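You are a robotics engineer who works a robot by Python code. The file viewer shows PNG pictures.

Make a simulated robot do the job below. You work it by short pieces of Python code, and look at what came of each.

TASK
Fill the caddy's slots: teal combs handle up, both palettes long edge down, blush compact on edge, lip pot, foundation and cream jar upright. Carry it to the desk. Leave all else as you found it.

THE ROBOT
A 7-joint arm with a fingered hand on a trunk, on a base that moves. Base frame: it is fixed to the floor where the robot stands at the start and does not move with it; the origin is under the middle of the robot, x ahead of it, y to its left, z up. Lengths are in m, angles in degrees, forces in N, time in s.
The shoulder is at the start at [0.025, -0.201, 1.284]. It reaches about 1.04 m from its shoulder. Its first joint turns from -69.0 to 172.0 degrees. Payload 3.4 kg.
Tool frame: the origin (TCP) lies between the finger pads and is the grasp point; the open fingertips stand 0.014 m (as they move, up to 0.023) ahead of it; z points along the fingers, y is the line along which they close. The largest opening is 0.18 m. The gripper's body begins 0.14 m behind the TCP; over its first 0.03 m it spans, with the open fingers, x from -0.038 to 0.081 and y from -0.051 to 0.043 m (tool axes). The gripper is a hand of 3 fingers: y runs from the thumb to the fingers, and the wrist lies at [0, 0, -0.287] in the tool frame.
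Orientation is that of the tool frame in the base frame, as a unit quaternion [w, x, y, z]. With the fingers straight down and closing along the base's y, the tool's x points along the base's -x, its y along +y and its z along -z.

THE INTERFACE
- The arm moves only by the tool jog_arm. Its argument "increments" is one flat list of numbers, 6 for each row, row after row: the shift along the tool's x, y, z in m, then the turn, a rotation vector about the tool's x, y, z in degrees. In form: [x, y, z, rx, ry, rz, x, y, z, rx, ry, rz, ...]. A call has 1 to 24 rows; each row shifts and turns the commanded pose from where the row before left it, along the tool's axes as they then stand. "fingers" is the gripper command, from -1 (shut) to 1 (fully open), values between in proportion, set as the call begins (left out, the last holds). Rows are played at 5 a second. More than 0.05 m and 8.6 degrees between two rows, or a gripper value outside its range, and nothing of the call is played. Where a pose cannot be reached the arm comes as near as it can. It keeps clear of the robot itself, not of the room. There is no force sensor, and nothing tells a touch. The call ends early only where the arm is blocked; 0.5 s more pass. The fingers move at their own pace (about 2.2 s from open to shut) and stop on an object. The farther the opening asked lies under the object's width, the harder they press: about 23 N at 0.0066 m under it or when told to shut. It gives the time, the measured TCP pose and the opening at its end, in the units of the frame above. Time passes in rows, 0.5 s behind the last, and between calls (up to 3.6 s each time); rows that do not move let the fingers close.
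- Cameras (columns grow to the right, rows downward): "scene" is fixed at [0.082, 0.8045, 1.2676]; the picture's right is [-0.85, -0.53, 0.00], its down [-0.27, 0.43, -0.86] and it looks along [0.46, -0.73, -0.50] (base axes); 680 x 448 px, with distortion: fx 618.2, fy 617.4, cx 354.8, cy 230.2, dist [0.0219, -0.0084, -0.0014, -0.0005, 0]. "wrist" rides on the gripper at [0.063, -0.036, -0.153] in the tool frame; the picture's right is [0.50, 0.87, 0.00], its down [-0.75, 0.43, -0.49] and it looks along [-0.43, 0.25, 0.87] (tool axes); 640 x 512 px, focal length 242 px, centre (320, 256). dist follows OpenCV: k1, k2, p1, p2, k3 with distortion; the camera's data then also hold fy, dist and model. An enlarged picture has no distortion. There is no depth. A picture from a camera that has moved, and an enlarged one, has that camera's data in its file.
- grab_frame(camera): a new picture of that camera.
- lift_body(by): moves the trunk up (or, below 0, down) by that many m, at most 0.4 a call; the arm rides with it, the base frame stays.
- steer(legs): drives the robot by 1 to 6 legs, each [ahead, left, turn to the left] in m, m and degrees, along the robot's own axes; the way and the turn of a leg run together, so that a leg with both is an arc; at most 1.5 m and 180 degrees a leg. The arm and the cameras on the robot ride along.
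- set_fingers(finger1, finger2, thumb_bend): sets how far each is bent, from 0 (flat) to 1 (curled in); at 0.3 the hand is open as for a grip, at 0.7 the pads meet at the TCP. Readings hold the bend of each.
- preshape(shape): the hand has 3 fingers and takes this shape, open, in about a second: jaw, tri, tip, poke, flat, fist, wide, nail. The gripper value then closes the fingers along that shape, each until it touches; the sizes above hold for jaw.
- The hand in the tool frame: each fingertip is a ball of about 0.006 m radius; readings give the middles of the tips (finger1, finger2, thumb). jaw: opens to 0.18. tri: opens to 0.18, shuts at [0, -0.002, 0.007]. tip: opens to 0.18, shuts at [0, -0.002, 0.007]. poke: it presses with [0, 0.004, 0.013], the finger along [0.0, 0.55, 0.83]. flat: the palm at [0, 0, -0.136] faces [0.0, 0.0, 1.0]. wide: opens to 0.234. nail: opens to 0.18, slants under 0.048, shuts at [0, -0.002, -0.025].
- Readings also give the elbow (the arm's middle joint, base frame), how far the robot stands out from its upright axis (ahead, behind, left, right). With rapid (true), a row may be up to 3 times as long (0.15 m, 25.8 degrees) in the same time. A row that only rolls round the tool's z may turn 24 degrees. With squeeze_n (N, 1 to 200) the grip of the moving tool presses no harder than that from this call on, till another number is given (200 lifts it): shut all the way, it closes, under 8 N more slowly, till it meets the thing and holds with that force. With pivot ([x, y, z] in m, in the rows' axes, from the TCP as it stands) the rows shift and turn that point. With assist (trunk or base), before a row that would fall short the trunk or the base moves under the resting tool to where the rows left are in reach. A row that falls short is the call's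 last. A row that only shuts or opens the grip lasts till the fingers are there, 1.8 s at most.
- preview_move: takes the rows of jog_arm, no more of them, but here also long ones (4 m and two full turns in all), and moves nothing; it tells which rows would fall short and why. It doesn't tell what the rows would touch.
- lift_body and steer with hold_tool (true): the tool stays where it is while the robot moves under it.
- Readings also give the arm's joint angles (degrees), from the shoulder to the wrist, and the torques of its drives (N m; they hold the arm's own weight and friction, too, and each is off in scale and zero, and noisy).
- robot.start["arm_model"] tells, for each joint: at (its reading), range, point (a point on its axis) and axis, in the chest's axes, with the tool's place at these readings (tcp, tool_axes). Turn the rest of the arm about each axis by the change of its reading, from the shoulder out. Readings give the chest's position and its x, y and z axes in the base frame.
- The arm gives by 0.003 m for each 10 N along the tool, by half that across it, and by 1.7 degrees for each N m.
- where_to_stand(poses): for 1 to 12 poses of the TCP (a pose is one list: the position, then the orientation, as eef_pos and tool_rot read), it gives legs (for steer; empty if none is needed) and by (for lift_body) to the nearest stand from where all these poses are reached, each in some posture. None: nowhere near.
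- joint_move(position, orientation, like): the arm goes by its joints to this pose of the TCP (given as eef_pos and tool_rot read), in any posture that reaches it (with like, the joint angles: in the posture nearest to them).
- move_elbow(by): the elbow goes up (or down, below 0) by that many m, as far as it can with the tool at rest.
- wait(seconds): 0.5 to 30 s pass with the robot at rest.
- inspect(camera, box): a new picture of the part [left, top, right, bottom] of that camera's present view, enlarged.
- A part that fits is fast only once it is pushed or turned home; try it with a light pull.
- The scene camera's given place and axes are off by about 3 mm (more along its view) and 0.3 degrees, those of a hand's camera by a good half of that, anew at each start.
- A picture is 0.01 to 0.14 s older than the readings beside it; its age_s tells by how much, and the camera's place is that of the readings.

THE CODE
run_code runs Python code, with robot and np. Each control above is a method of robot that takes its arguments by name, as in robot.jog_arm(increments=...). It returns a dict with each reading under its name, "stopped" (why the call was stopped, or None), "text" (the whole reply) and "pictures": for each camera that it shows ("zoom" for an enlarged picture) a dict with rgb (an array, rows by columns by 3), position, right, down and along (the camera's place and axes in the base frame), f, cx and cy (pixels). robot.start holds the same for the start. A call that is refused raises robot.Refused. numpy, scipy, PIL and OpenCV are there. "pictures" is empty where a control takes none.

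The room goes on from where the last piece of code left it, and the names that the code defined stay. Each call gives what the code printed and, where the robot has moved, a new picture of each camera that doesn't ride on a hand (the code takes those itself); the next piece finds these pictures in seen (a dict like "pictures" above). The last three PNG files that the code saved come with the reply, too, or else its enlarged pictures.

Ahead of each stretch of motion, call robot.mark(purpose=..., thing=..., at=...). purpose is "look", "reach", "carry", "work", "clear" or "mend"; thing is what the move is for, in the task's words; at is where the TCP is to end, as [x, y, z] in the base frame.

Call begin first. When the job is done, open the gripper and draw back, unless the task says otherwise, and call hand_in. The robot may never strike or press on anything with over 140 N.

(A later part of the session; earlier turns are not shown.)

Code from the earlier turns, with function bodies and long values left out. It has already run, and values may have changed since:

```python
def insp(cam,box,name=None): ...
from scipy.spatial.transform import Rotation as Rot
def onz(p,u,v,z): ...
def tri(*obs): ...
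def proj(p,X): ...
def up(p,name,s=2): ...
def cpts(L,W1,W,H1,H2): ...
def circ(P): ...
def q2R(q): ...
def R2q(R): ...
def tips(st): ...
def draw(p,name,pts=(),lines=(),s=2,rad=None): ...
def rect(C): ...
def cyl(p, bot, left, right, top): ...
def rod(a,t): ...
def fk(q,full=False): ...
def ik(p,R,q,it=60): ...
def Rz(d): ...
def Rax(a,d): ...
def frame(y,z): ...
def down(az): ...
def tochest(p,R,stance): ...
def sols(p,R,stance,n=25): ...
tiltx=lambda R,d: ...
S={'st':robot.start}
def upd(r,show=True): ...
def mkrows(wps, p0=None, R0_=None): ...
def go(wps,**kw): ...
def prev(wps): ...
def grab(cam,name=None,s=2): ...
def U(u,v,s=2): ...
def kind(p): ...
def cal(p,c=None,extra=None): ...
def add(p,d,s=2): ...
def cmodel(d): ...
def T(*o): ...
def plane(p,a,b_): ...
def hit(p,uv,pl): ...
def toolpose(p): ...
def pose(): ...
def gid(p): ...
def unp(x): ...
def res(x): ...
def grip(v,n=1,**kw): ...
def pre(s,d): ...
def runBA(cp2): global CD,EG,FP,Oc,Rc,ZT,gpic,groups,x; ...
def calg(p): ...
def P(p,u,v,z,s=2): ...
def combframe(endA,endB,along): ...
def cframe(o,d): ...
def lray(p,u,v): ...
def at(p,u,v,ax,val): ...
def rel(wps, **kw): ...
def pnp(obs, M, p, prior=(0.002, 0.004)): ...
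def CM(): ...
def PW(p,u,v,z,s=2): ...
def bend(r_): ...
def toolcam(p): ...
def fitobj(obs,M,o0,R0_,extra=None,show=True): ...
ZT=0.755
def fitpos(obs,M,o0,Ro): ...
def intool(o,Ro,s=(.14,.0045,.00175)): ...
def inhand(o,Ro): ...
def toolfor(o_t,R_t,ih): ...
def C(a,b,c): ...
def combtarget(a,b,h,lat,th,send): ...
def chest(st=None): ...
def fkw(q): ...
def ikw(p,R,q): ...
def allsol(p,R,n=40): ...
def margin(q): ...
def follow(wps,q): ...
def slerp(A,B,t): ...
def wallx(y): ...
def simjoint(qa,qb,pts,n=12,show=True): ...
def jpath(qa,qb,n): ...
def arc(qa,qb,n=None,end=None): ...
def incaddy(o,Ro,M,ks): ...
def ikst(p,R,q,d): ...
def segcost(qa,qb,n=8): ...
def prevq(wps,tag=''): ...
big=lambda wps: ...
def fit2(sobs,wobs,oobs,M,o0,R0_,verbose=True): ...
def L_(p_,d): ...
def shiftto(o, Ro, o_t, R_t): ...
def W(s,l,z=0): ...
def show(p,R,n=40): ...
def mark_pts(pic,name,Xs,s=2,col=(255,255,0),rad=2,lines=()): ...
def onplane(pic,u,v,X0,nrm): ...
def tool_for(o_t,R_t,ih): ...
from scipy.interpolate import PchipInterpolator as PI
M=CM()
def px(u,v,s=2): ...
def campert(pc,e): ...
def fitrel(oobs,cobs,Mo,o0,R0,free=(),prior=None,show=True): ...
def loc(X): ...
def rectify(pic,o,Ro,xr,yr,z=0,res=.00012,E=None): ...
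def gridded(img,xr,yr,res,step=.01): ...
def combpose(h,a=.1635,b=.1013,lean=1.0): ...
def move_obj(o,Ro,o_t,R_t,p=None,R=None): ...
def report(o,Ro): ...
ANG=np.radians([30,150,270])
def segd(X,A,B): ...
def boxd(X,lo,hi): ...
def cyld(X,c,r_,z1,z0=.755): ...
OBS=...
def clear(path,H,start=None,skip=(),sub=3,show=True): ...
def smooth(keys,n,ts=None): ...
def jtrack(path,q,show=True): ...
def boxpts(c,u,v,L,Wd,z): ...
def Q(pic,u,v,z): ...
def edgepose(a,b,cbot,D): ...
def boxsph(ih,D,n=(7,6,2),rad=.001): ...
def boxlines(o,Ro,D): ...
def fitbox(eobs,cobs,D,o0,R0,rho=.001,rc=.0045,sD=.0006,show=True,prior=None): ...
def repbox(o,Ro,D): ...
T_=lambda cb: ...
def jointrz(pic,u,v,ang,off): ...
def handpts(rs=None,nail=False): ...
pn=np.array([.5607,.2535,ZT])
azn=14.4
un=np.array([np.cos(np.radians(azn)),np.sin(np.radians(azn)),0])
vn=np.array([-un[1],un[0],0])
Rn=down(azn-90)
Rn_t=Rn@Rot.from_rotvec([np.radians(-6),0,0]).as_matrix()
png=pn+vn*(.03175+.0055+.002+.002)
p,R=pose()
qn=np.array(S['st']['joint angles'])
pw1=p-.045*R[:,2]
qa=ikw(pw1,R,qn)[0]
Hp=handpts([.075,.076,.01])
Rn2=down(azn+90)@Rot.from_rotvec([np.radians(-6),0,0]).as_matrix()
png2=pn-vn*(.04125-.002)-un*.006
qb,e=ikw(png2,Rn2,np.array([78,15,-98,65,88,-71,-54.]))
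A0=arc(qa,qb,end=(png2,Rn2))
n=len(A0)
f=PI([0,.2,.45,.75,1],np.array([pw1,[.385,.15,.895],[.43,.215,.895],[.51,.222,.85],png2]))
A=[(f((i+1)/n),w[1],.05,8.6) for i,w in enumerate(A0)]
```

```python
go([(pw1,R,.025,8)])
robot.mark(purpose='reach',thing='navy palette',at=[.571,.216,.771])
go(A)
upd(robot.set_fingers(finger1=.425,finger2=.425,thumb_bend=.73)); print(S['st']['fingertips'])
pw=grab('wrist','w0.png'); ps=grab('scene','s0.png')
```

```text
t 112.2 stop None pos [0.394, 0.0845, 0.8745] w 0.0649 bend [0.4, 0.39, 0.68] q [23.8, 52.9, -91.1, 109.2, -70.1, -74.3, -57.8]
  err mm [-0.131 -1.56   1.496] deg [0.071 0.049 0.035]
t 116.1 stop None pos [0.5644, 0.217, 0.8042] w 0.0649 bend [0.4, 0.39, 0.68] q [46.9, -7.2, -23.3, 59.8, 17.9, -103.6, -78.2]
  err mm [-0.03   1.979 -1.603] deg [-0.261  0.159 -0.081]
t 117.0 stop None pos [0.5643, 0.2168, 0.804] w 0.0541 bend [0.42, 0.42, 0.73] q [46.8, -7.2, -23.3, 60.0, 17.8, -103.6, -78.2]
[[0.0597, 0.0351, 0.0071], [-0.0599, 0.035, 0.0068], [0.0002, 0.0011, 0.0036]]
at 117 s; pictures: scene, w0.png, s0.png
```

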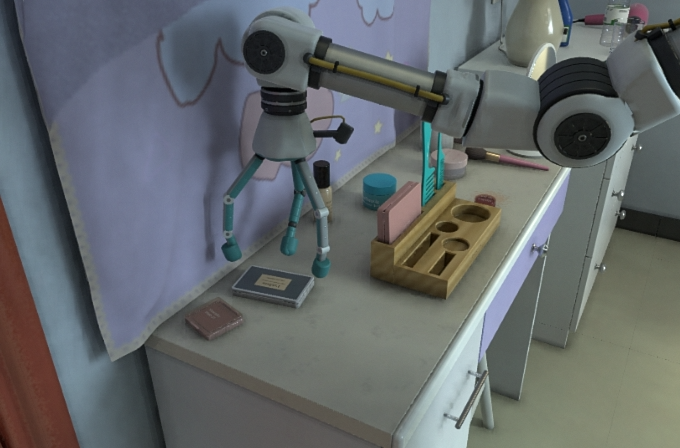

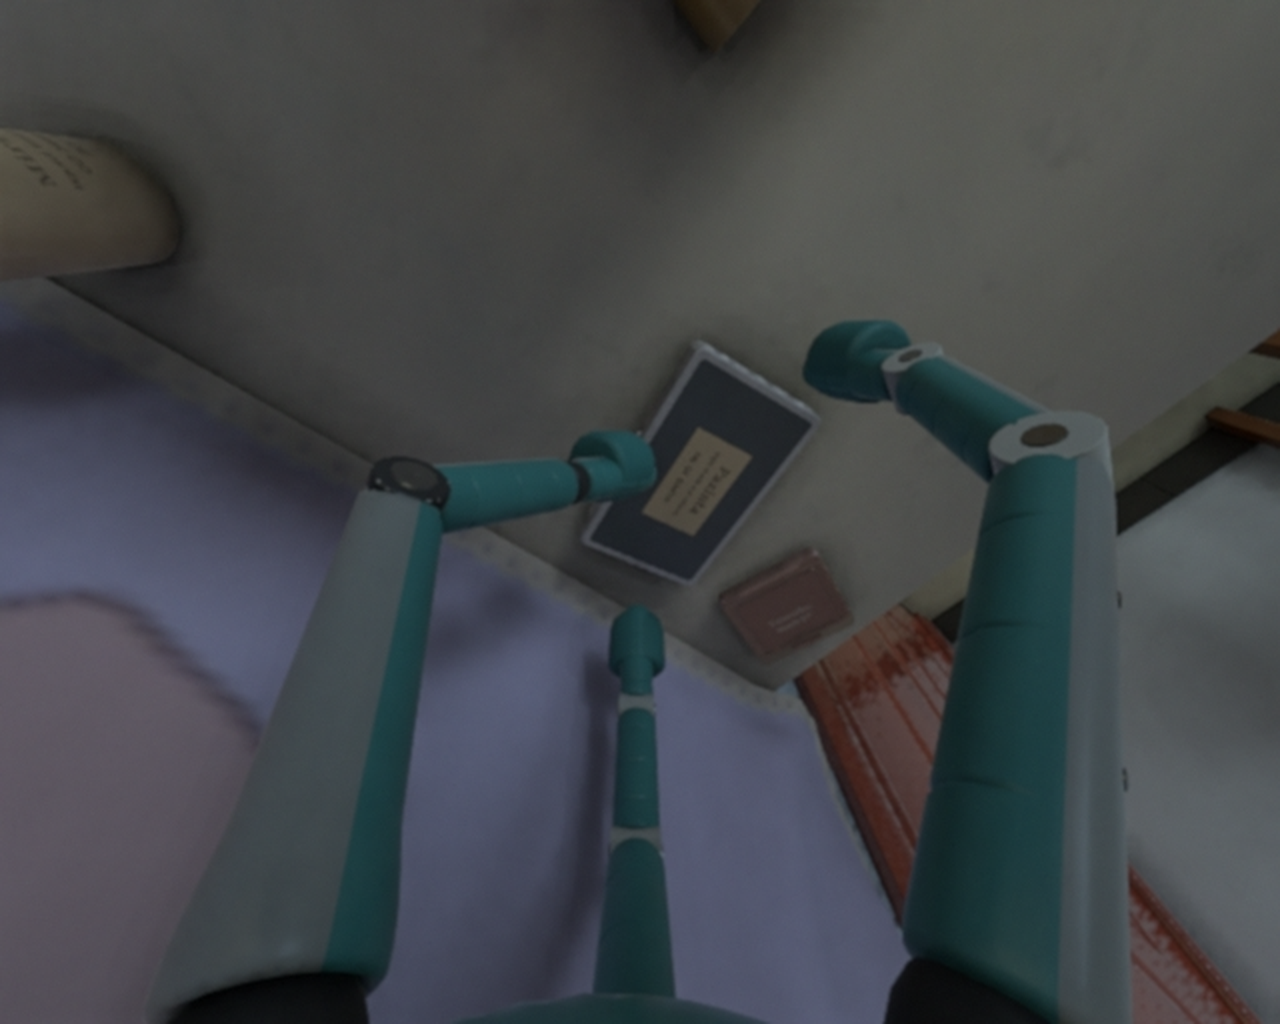

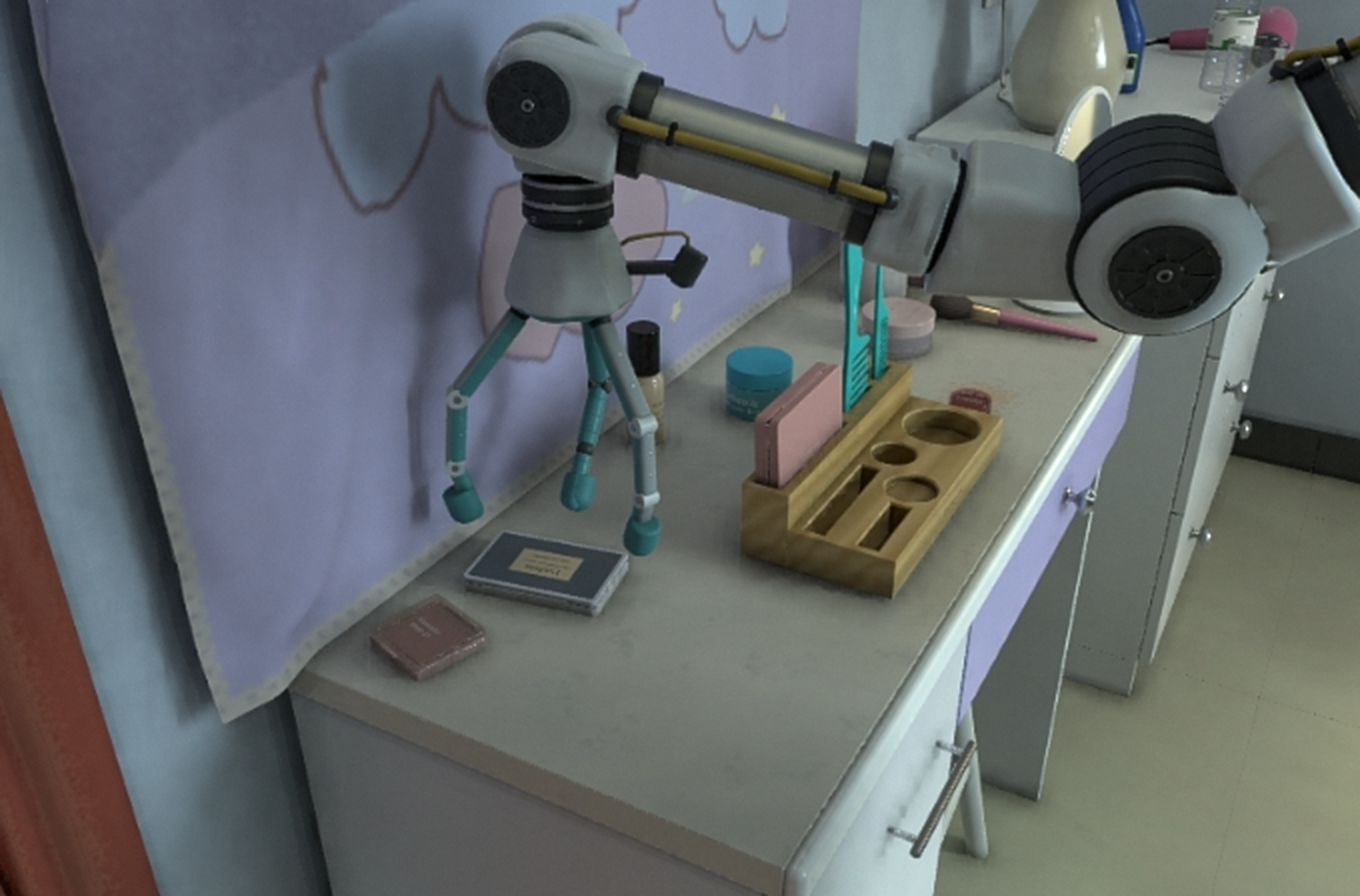

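```python
zwk=insp('wrist',[270,160,440,310]); zsk=insp('scene',[215,240,335,319])
DN=np.array([.100,.0635,.0125]); RN=np.c_[-un,-vn,[0,0,1]]; oN=pn+[0,0,.00625]
zb=dict(zwk); zb['rgb']=np.clip(zwk['rgb']*1.6,0,255).astype(np.uint8)
mark_pts(zb,'z0.png',[],lines=boxlines(oN,RN,DN)[:1]); mark_pts(zsk,'z1.png',[],lines=boxlines(oN,RN,DN))
```

```text
at 117 s; pictures: z0.png, z1.png
```

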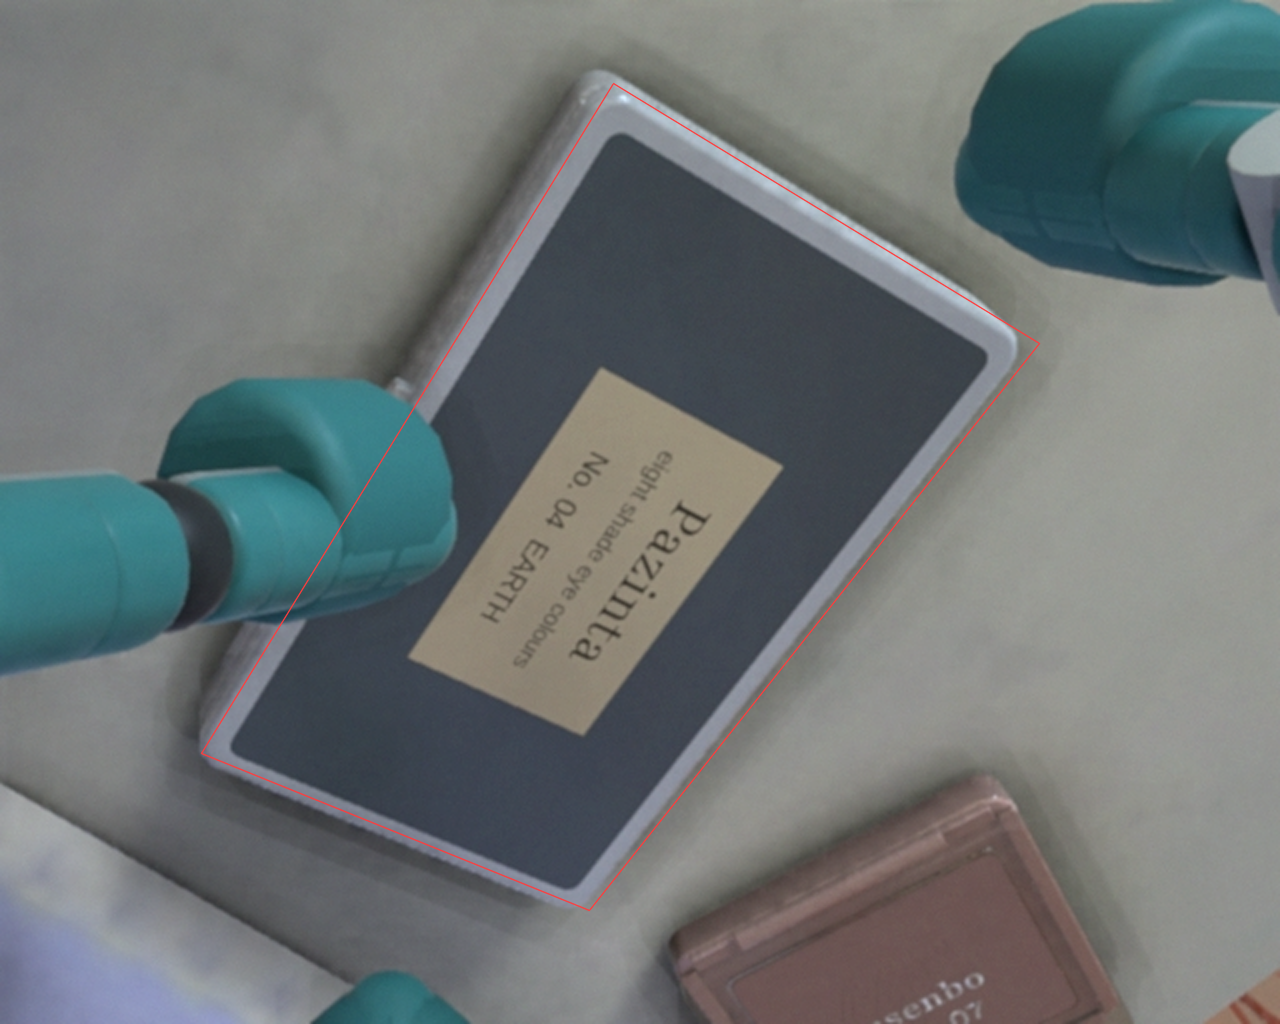

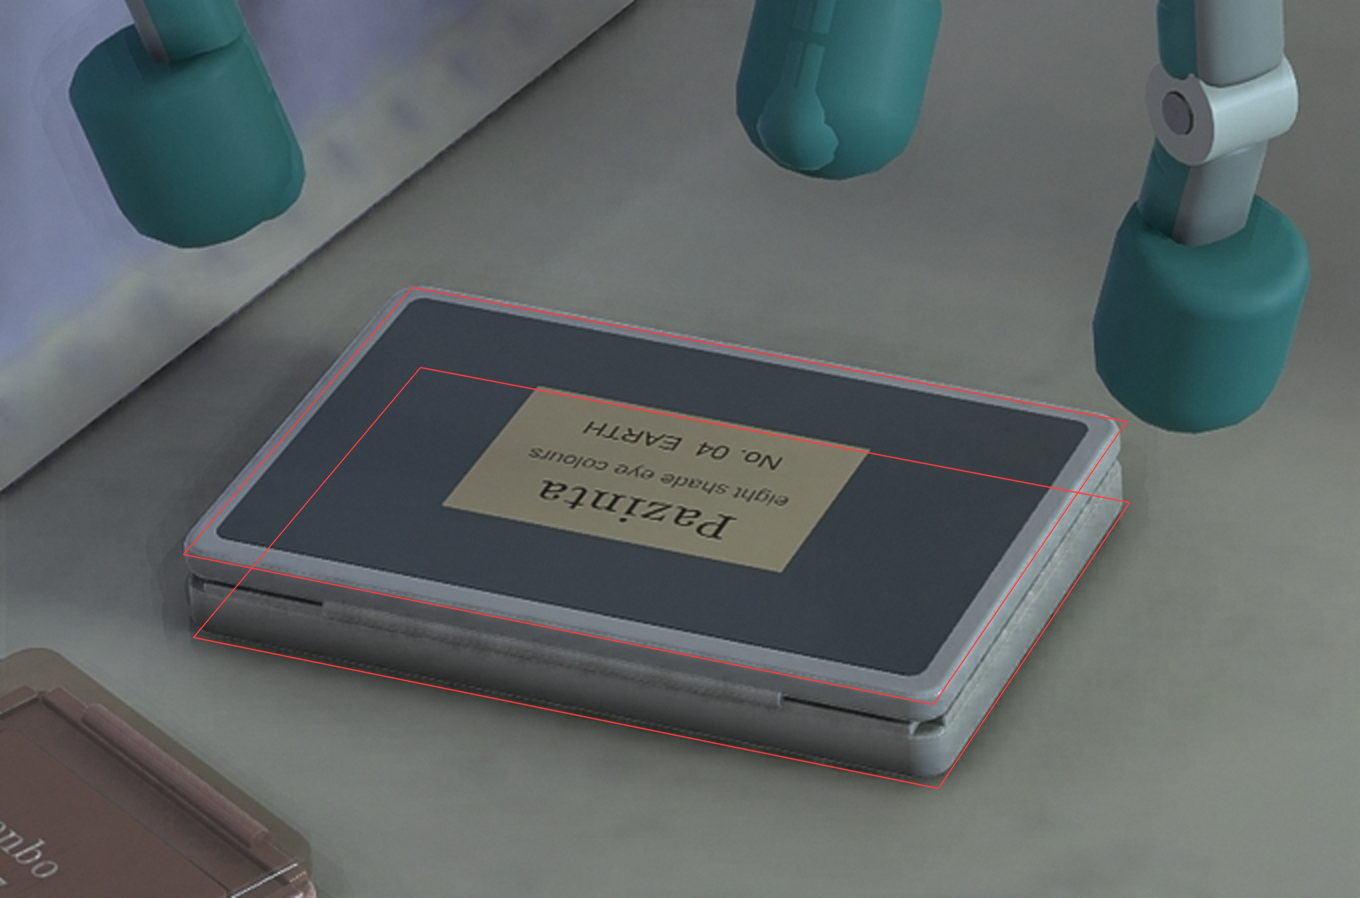

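```python
pn=pn-vn*.0008+un*.0003; oN=pn+[0,0,.00625]
Rn3=down(azn+90)@Rot.from_rotvec([np.radians(-8.5),0,0]).as_matrix()
tg=pn-vn*.0425; tg[2]=.7662
t1=tg.copy(); t1[2]=.781
Hn_=handpts([.069,.069,-.001]); clear([(t1,Rn3),(tg,Rn3)],Hn_)
go([(t1,Rn3,.009,2),(tg,Rn3,.005,2)])
zwk=insp('wrist',[270,140,470,340]); zsk=insp('scene',[210,235,340,321])
p,R=pose(); land=[p+R@np.array(t) for t in S['st']['fingertips']]
zb=dict(zwk); zb['rgb']=np.clip(zwk['rgb']*1.6,0,255).astype(np.uint8)
mark_pts(zb,'z0.png',land,lines=boxlines(oN,RN,DN)[:1]); mark_pts(zsk,'z1.png',land,lines=boxlines(oN,RN,DN)[:1])
print([(round((l-pn)@un*1000,1),round((l-pn)@vn*1000,1),round(l[2],4)) for l in land])
```

```text
{'wall': (-5, 1, 57), 'table': (-2, 1, 53)}
t 118.7 stop None pos [0.5722, 0.2134, 0.7667] w 0.0541 bend [0.42, 0.42, 0.73] q [47.5, -6.4, -22.8, 52.9, 20.7, -96.8, -81.0]
  err mm [ 0.612 -0.209  0.98 ] deg [ 0.158 -0.042  0.006]
[(np.float64(-59.2), np.float64(-7.1), np.float64(0.7654)), (np.float64(60.4), np.float64(-7.2), np.float64(0.7658)), (np.float64(0.3), np.float64(-41.2), np.float64(0.7638))]
at 119 s; pictures: scene, z0.png, z1.png
```

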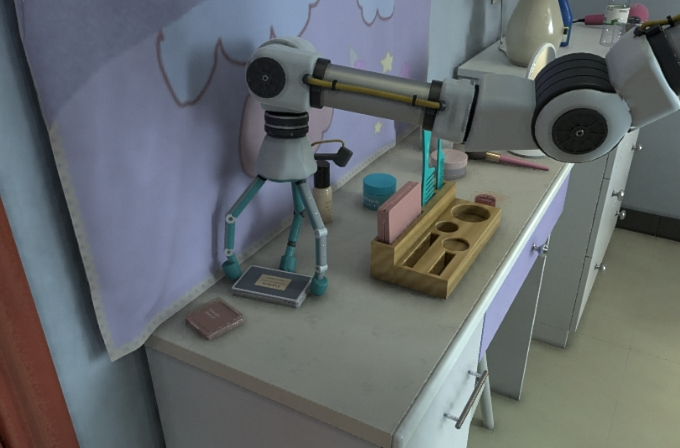

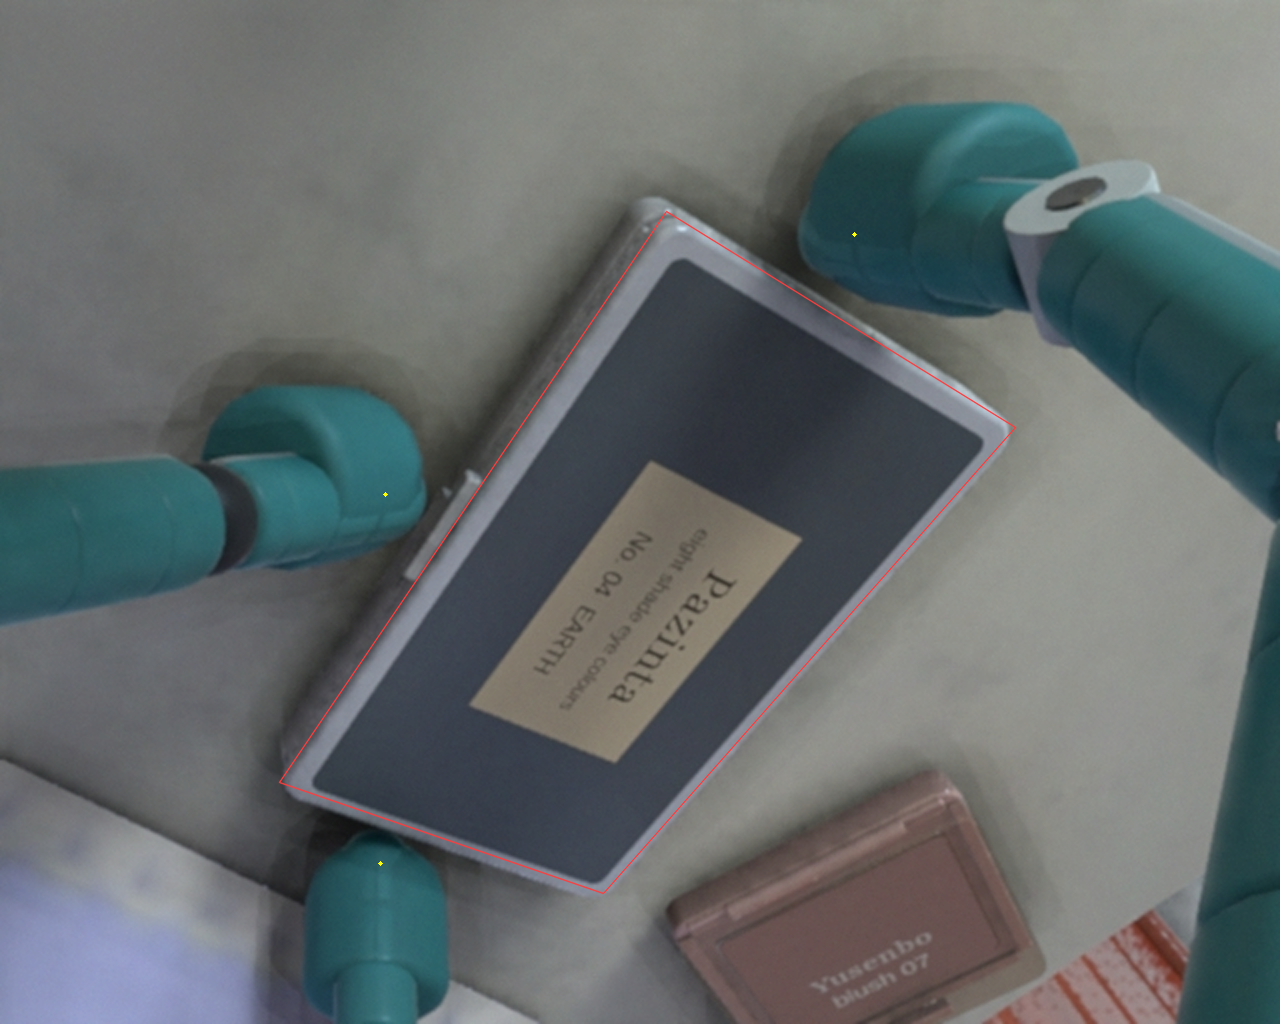

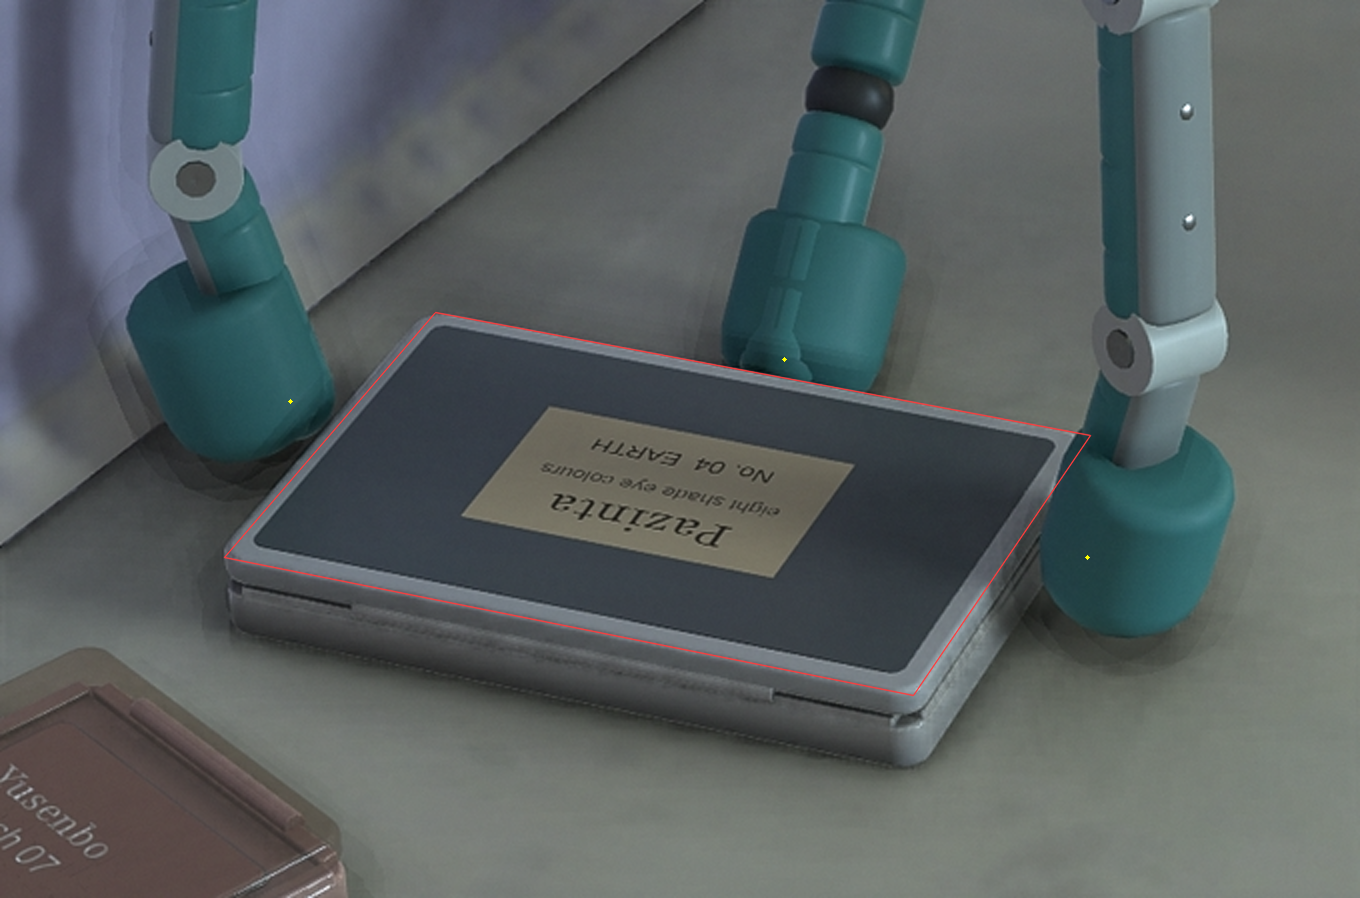

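```python
rel([(np.array([0,0,-.0016]),None,.005)])
upd(robot.set_fingers(finger1=.47,finger2=.47,thumb_bend=.752)); print(S['st']['fingertips'])
zwk=insp('wrist',[270,140,470,340]); zsk=insp('scene',[210,235,340,321])
p,R=pose(); land=[p+R@np.array(t) for t in S['st']['fingertips']]
zb=dict(zwk); zb['rgb']=np.clip(zwk['rgb']*1.6,0,255).astype(np.uint8)
mark_pts(zb,'z0.png',land,lines=boxlines(oN,RN,DN)[:1]); mark_pts(zsk,'z1.png',land,lines=boxlines(oN,RN,DN)[:1])
print([(round((l-pn)@un*1000,1),round((l-pn)@vn*1000,1),round(l[2],4)) for l in land])
```

```text
t 119.1 stop None pos [0.5716, 0.2117, 0.7656] w 0.054 bend [0.42, 0.42, 0.73] q [47.4, -6.3, -22.8, 52.9, 20.7, -96.7, -81.0]
  err mm [-0.182  0.5    0.188] deg [ 0.117 -0.048  0.003]
t 120.2 stop None pos [0.5727, 0.2129, 0.764] w 0.0454 bend [0.45, 0.45, 0.73] q [47.4, -6.4, -22.8, 52.8, 20.7, -96.5, -81.0]
[[0.0548, 0.0313, 0.0075], [-0.0553, 0.0291, 0.0063], [-0.0001, 0.0047, 0.0034]]
[(np.float64(-54.1), np.float64(-10.5), np.float64(0.7616)), (np.float64(56.0), np.float64(-12.8), np.float64(0.7628)), (np.float64(0.8), np.float64(-37.4), np.float64(0.7618))]
at 120 s; pictures: scene, z0.png, z1.png
```

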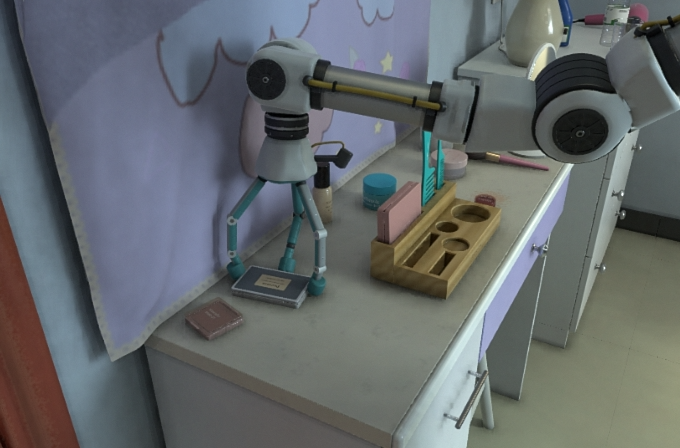

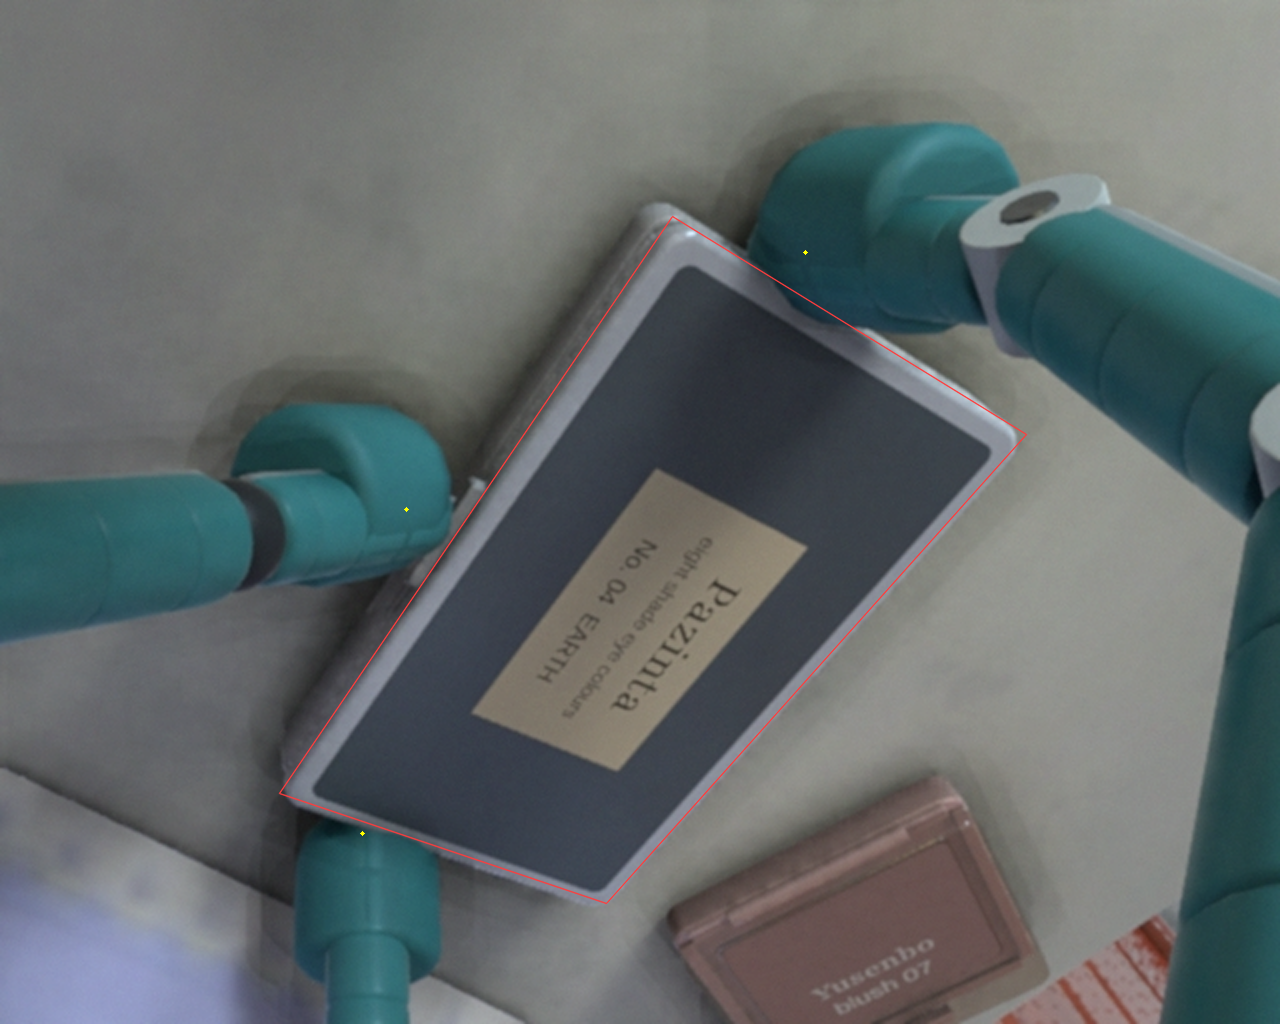

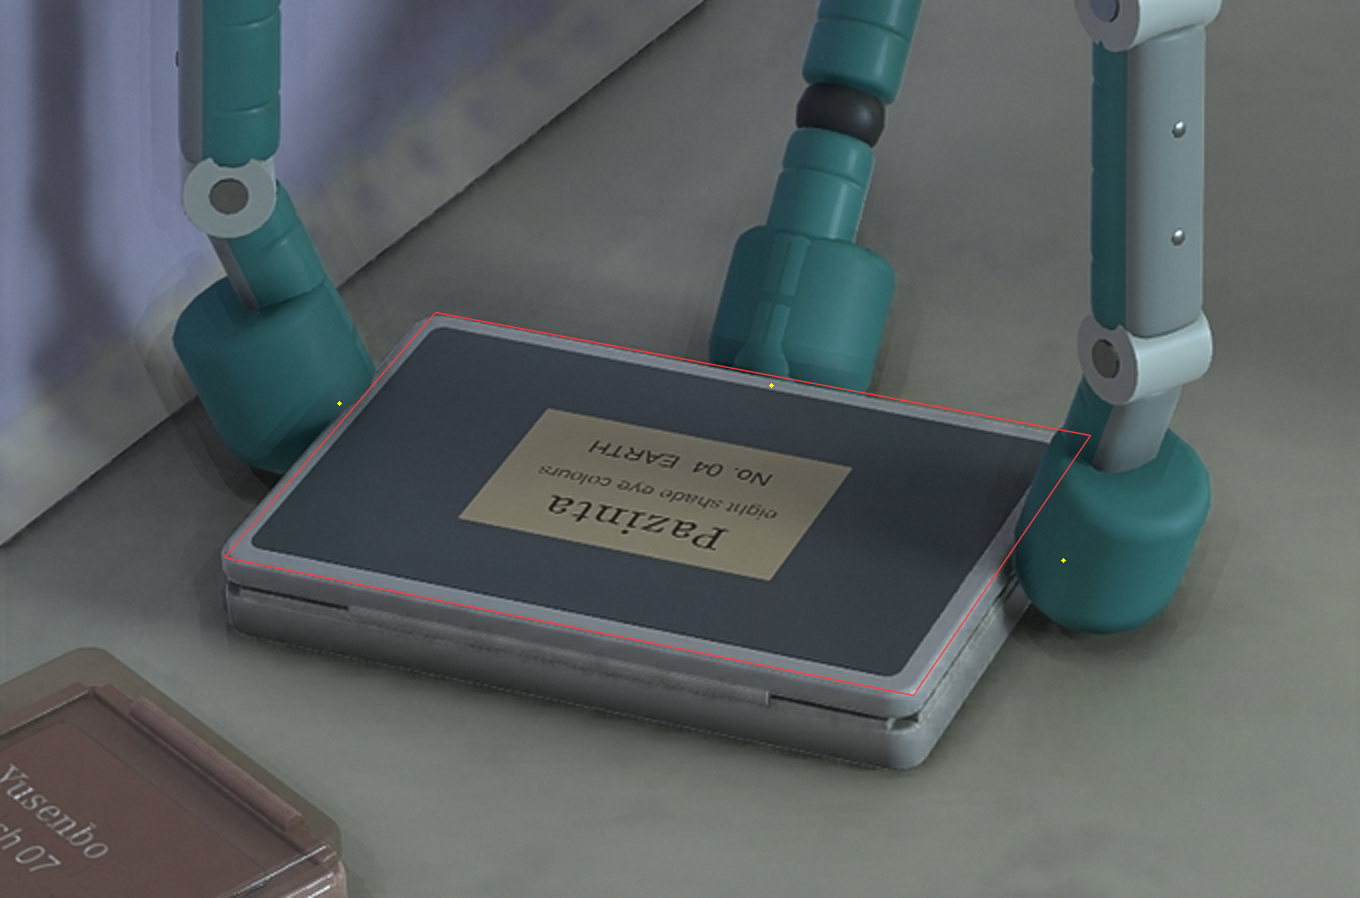

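```python
out=fk(np.array(S['st']['joint angles']),True); print([np.shape(o) for o in out]); 
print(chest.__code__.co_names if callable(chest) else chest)
print(out[2],out[3])
print(chest() if callable(chest) else '')
print(S['st']['elbow'])
```

```text
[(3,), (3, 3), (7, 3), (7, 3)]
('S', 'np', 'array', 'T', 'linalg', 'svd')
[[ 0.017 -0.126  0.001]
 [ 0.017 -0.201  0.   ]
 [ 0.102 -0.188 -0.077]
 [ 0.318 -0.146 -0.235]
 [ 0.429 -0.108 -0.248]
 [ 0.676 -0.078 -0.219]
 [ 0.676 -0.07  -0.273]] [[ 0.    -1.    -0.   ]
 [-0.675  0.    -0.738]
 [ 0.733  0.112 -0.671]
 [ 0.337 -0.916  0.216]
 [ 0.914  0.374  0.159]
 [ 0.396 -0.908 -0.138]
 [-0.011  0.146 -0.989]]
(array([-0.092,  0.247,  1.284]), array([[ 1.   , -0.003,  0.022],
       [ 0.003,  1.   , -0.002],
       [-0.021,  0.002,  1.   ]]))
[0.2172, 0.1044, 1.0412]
at 120 s; pictures: none, as the robot has not moved
```

```python
def armpts(q):
    _,_,ps_,ax_=fk(np.array(q,float),True); c0,Rch=chest()
    e=ps_[3]; a5=ps_[4]; w=a5+ax_[4]*((ps_[5]-a5)@ax_[4])
    out=[[*e,.085]]+[[*(e*(1-t)+a5*t),.06] for t in (.5,1)]+[[*(a5*(1-t)+w*t),.045] for t in np.linspace(.15,.85,6)]+[[*(w+ax_[5]*t),.055] for t in (-.02,.03,.07)]
    out+=[[*(ps_[1]*(1-t)+e*t),.06] for t in (.5,.75)]
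    out=np.array(out); out[:,:3]=c0+out[:,:3]@Rch.T
    return out
def armclear(qs,show=True):
    res={}
    for i,q in enumerate(qs):
        X=armpts(q)
        for k,f_ in OBS.items():
            d=f_(X[:,:3])-X[:,3]; j=d.argmin()
            if k not in res or d[j]<res[k][0]: res[k]=(d[j],i,j)
    if show: print('arm',{k:(round(v[0]*1000),v[1],int(v[2])) for k,v in res.items() if v[0]<.08})
p,R=pose(); qn=np.array(S['st']['joint angles'])
oN=pn+vn*.0005+[0,0,.00625]
ihN=(R.T@(oN-p),R.T@RN); print(ihN)
HN=np.vstack([handpts([.0635,.0635,-.004]),boxsph(ihN,DN)])
ph,Rh=tool_for(*edgepose(.058,.063,.0315+.014,DN),ihN); print(ph,Rh)
p1=p+[-.002,0,.03]
qa=ikw(p1,R,qn)[0]; qb=ikw(ph,Rh,np.array([26,50,-88,104,-67,-70,-57.]))[0]; print(qb)
A0=arc(qa,qb,end=(ph,Rh)); n=len(A0)+4; A0=arc(qa,qb,n=n,end=(ph,Rh)); n=len(A0); print(n)
f=PI([0,.25,.55,.8,1],np.array([p1,[.52,.225,.85],[.44,.225,.895],[.392,.17,.895],ph]))
A=[(f((i+1)/n),w[1],.05,8.6) for i,w in enumerate(A0)]
qs=jtrack(A,qa); clear(A,HN,start=(p1,R)); armclear(qs); prevq([(p1,R,.015,8)]+A)
rows=np.array(mkrows(A,p1,R)); print(np.linalg.norm(rows[:,:3],axis=1),np.linalg.norm(rows[:,3:],axis=1))
```

```text
(array([0.001, 0.042, 0.01 ]), array([[ 1.   , -0.   , -0.003],
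       [ 0.   , -0.989,  0.151],
       [-0.003, -0.151, -0.989]]))
[0.405 0.092 0.878] [[ 0.064 -0.151  0.987]
 [-0.998 -0.01   0.063]
 [-0.    -0.989 -0.151]]
[ 24.34   53.89  -88.946 113.281 -62.834 -70.483 -63.977]
23
[0.563 0.215 0.805] [  46.   -7.  -23.   62.   18. -103.  -78.] 0 dq 6
[0.554 0.218 0.816] [  43.   -7.  -27.   68.   12. -105.  -75.] 0 dq 6
[0.546 0.221 0.826] [  40.   -8.  -30.   73.    7. -107.  -72.] 0 dq 5
[0.537 0.223 0.835] [  38.   -8.  -35.   77.    2. -108.  -70.] 0 dq 5
[0.527 0.225 0.844] [  37.   -8.  -39.   80.   -3. -110.  -68.] 0 dq 5
[0.517 0.225 0.852] [  35.   -7.  -43.   82.   -8. -111.  -67.] 0 dq 5
[0.507 0.225 0.86 ] [  34.   -6.  -48.   84.  -13. -112.  -66.] 0 dq 5
[0.495 0.225 0.869] [  33.   -5.  -53.   86.  -18. -113.  -65.] 0 dq 5
[0.482 0.225 0.878] [  32.   -4.  -57.   88.  -22. -115.  -65.] 0 dq 5
[0.47  0.225 0.885] [  30.   -3.  -61.   89.  -27. -115.  -66.] 0 dq 5
[0.458 0.225 0.891] [  28.   -2.  -65.   90.  -33. -115.  -67.] 0 dq 5
[0.447 0.225 0.894] [  28.    0.  -69.   92.  -36. -115.  -68.] 0 dq 4
[0.437 0.225 0.895] [  27.    3.  -73.   93.  -40. -114.  -68.] 0 dq 4
[0.426 0.22  0.895] [  26.    6.  -77.   95.  -43. -113.  -69.] 0 dq 4
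[0.415 0.212 0.895] [  26.   10.  -81.   97.  -46. -112.  -70.] 0 dq 4
[0.404 0.201 0.895] [  26.   15.  -85.  100.  -49. -110.  -71.] 0 dq 5
[0.397 0.188 0.895] [  26.   20.  -88.  104.  -52. -107.  -72.] 0 dq 5
[0.392 0.175 0.895] [  26.   26.  -91.  107.  -54. -104.  -72.] 0 dq 6
[0.392 0.162 0.895] [ 27.  32. -93. 110. -55. -99. -71.] 0 dq 6
[0.393 0.147 0.892] [ 28.  38. -96. 112. -56. -93. -70.] 0 dq 6
[0.395 0.13  0.888] [ 30.  44. -97. 114. -58. -87. -68.] 0 dq 6
[0.398 0.112 0.883] [ 32.  50. -99. 114. -59. -80. -65.] 0 dq 7
[0.405 0.092 0.878] [  33.   54. -100.  114.  -60.  -75.  -61.] 0 dq 5
{'front': (13, 22, 60), 'back': (11, 22, 86), 'wide': (36, 22, 17), 'wall': (2, 0, 57), 'table': (30, 0, 53), 'pink': (19, 22, 53), 'blush': (32, 0, 60)}
arm {'wall': (26, 0, 11)}
 26 rows: every row is in reach
[0.014 0.014 0.013 0.013 0.013 0.013 0.014 0.015 0.015 0.014 0.013 0.012 0.01  0.012 0.014 0.015 0.015 0.014 0.013 0.015 0.017 0.02  0.021] [3.    6.121 6.137 6.137 6.137 6.137 6.136 6.136 6.136 6.136 6.136 6.136 6.136 6.136 6.135 6.135 6.135 6.135 6.132 5.733 5.19  4.798 2.284]
at 120 s; pictures: scene
```

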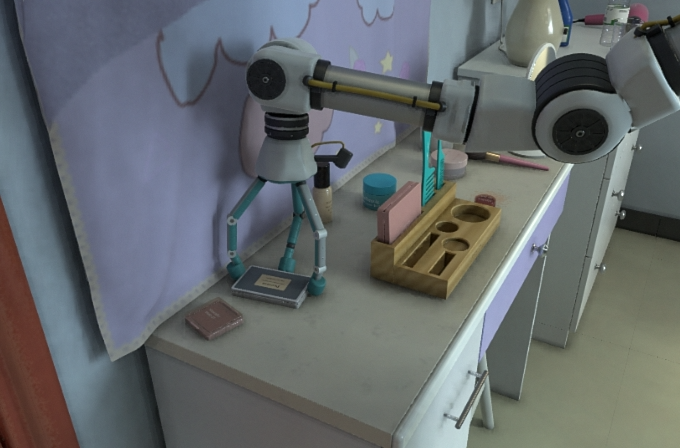

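```python
n=20
def ease(t): return t+0.06*np.sin(2*np.pi*t)*-1
A=[(f(ease((i+1)/n)),slerp(R,Rh,min(1,ease((i+1)/n)*1.08)),.05,8.6) for i in range(n)]
qs=jtrack(A,qa); clear(A,HN,start=(p1,R)); armclear(qs); prevq([(p1,R,.015,8)]+A)
robot.mark(purpose='carry',thing='navy palette',at=[.406,.091,.838])
go([(p+[0,0,.008],R,.008,8),(p1,R,.012,8)])
print(S['st']['fingertips'])
p,R=pose(); o_,R_=p+R@ihN[0],R@ihN[1]
zwk=insp('wrist',[270,140,470,340]); zsk=insp('scene',[210,220,340,306])
zb=dict(zwk); zb['rgb']=np.clip(zwk['rgb']*1.6,0,255).astype(np.uint8)
mark_pts(zb,'z0.png',[],lines=boxlines(o_,R_,DN)[:1]); mark_pts(zsk,'z1.png',[],lines=boxlines(o_,R_,DN))
```

```text
[0.565 0.214 0.802] [  45.   -6.  -23.   63.   18. -102.  -81.] 0 dq 6
[0.559 0.217 0.811] [  43.   -6.  -25.   68.   16. -104.  -81.] 0 dq 6
[0.552 0.219 0.819] [  40.   -5.  -28.   74.   13. -105.  -82.] 0 dq 6
[0.543 0.222 0.829] [  38.   -5.  -30.   80.   10. -105.  -82.] 0 dq 6
[0.533 0.224 0.838] [  35.   -4.  -34.   86.    7. -106.  -83.] 0 dq 6
[0.522 0.225 0.849] [  33.   -2.  -37.   92.    3. -106.  -85.] 0 dq 6
[0.507 0.225 0.86 ] [  30.    0.  -42.   98.   -1. -106.  -86.] 0 dq 6
[0.49  0.225 0.873] [  27.    3.  -47.  104.   -6. -106.  -87.] 0 dq 6
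[0.471 0.225 0.885] [  25.    6.  -52.  110.  -11. -105.  -88.] 0 dq 6
[0.452 0.225 0.893] [  23.   10.  -58.  114.  -18. -103.  -89.] 0 dq 6
[0.436 0.224 0.895] [ 21.  14. -64. 117. -24. -99. -89.] 0 dq 7
[0.419 0.216 0.895] [ 19.  20. -68. 119. -31. -95. -89.] 0 dq 7
[0.404 0.2   0.895] [ 17.  26. -72. 121. -38. -90. -88.] 0 dq 7
[0.394 0.183 0.895] [ 15.  32. -75. 122. -45. -85. -86.] 0 dq 6
[0.392 0.167 0.895] [ 15.  38. -77. 121. -50. -80. -83.] 0 dq 6
[0.392 0.152 0.893] [ 15.  42. -78. 119. -55. -75. -79.] 0 dq 5
[0.394 0.136 0.89 ] [ 15.  46. -79. 117. -61. -71. -75.] 0 dq 5
[0.396 0.121 0.886] [ 15.  49. -79. 115. -64. -68. -71.] 0 dq 4
[0.4   0.106 0.882] [ 16.  51. -79. 114. -65. -67. -69.] 0 dq 2
[0.405 0.092 0.878] [ 16.  53. -78. 113. -65. -66. -67.] 0 dq 2
{'front': (13, 19, 73), 'back': (11, 19, 86), 'wide': (36, 19, 17), 'wall': (2, 0, 57), 'table': (29, 0, 53), 'pink': (19, 19, 53), 'blush': (31, 0, 60)}
arm {'wall': (27, 0, 11)}
 23 rows: every row is in reach
t 121.3 stop None pos [0.57, 0.2123, 0.7944] w 0.0457 bend [0.45, 0.45, 0.73] q [47.4, -6.3, -22.0, 57.6, 20.3, -101.2, -80.0]
  err mm [-0.314  0.934 -0.751] deg [-0.088  0.048  0.072]
[[0.0548, 0.0313, 0.0075], [-0.0553, 0.0291, 0.0063], [-0.0005, 0.0048, 0.003]]
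at 121 s; pictures: scene, z0.png, z1.png
```

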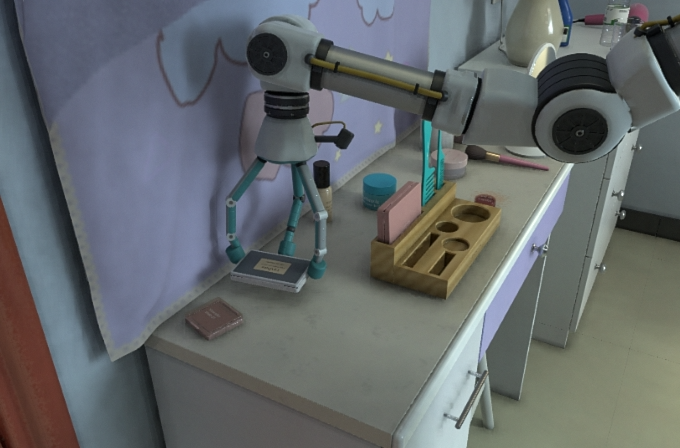

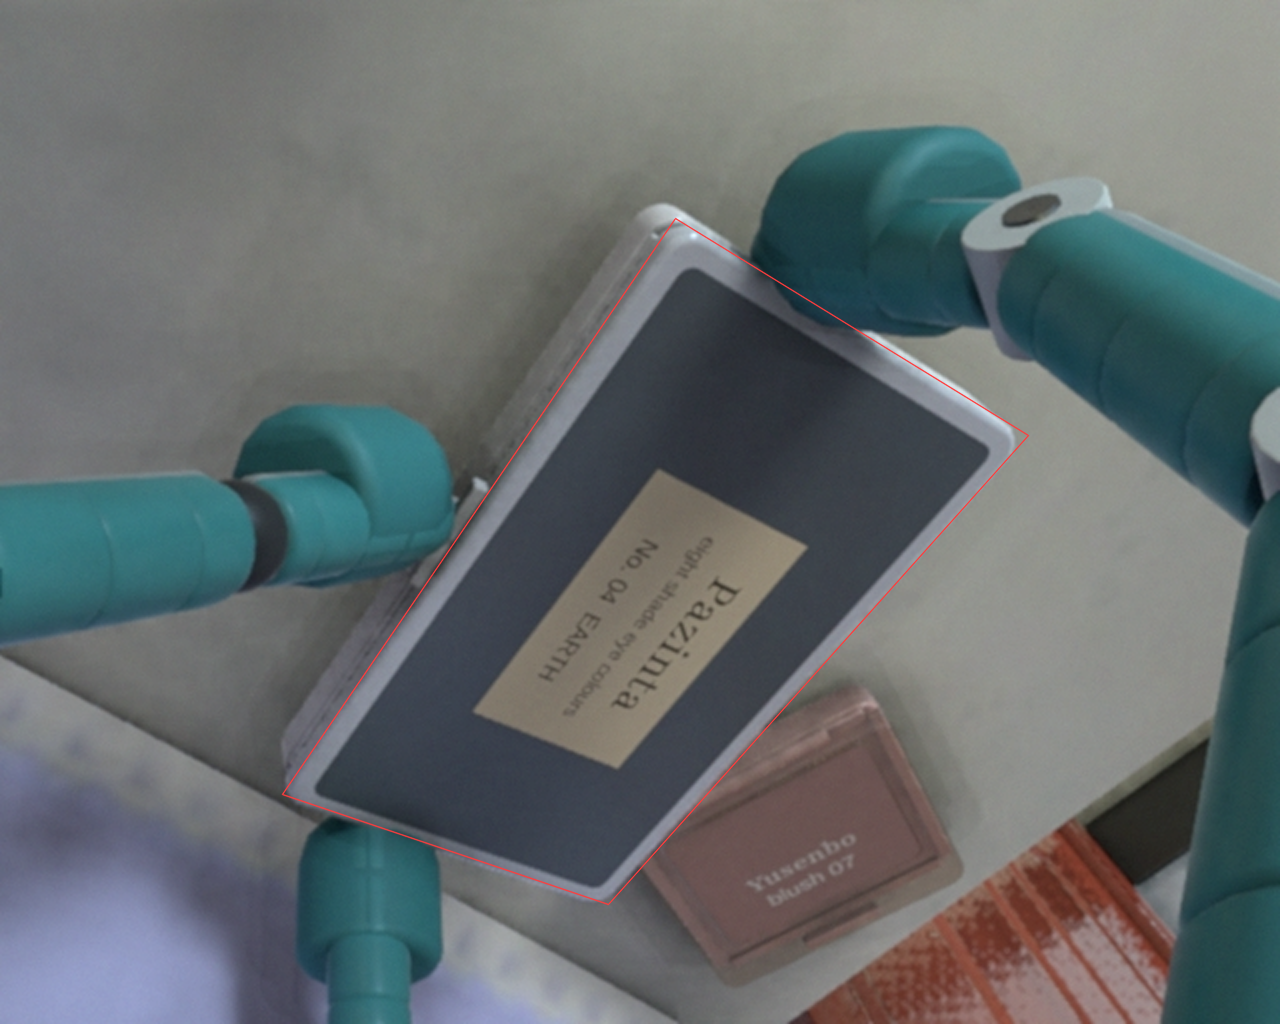

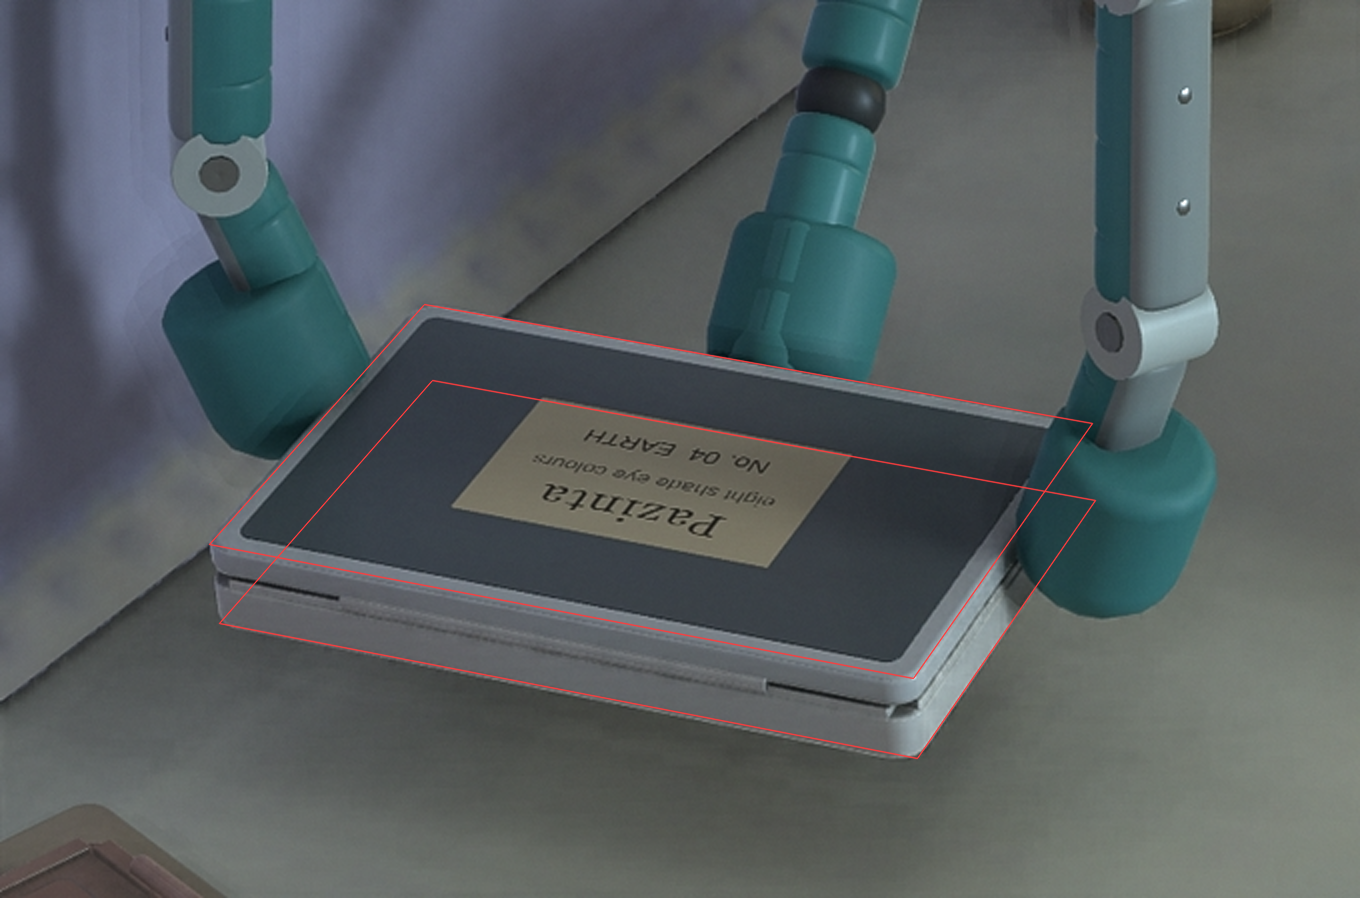

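```python
go(A)
print(S['st']['fingertips'])
p,R=pose(); o_,R_=p+R@ihN[0],R@ihN[1]
lo=[M[k] for k in ('lo_nf','lo_nb','lo_fb','lo_ff','lo_nf')]
zs1=insp('scene',[370,222,460,281]); zs2=insp('scene',[380,180,470,239]); zw1=insp('wrist',[280,160,500,380])
zw1['rgb']=np.clip(zw1['rgb']*1.6,0,255).astype(np.uint8)
pts_=[M[k] for k in M]
mark_pts(zs1,'z0.png',pts_); mark_pts(zs2,'z1.png',pts_); mark_pts(zw1,'z2.png',pts_)
```

```text
t 125.8 stop None pos [0.4061, 0.0921, 0.8801] w 0.0452 bend [0.45, 0.45, 0.73] q [15.3, 52.6, -77.8, 113.4, -65.2, -65.7, -67.5]
  err mm [-0.549 -1.897  1.521] deg [-0.017 -0.172  0.107]
[[0.0548, 0.0313, 0.0075], [-0.0547, 0.0307, 0.0061], [-0.0005, 0.0048, 0.003]]
at 126 s; pictures: scene, z0.png, z1.png, z2.png
```

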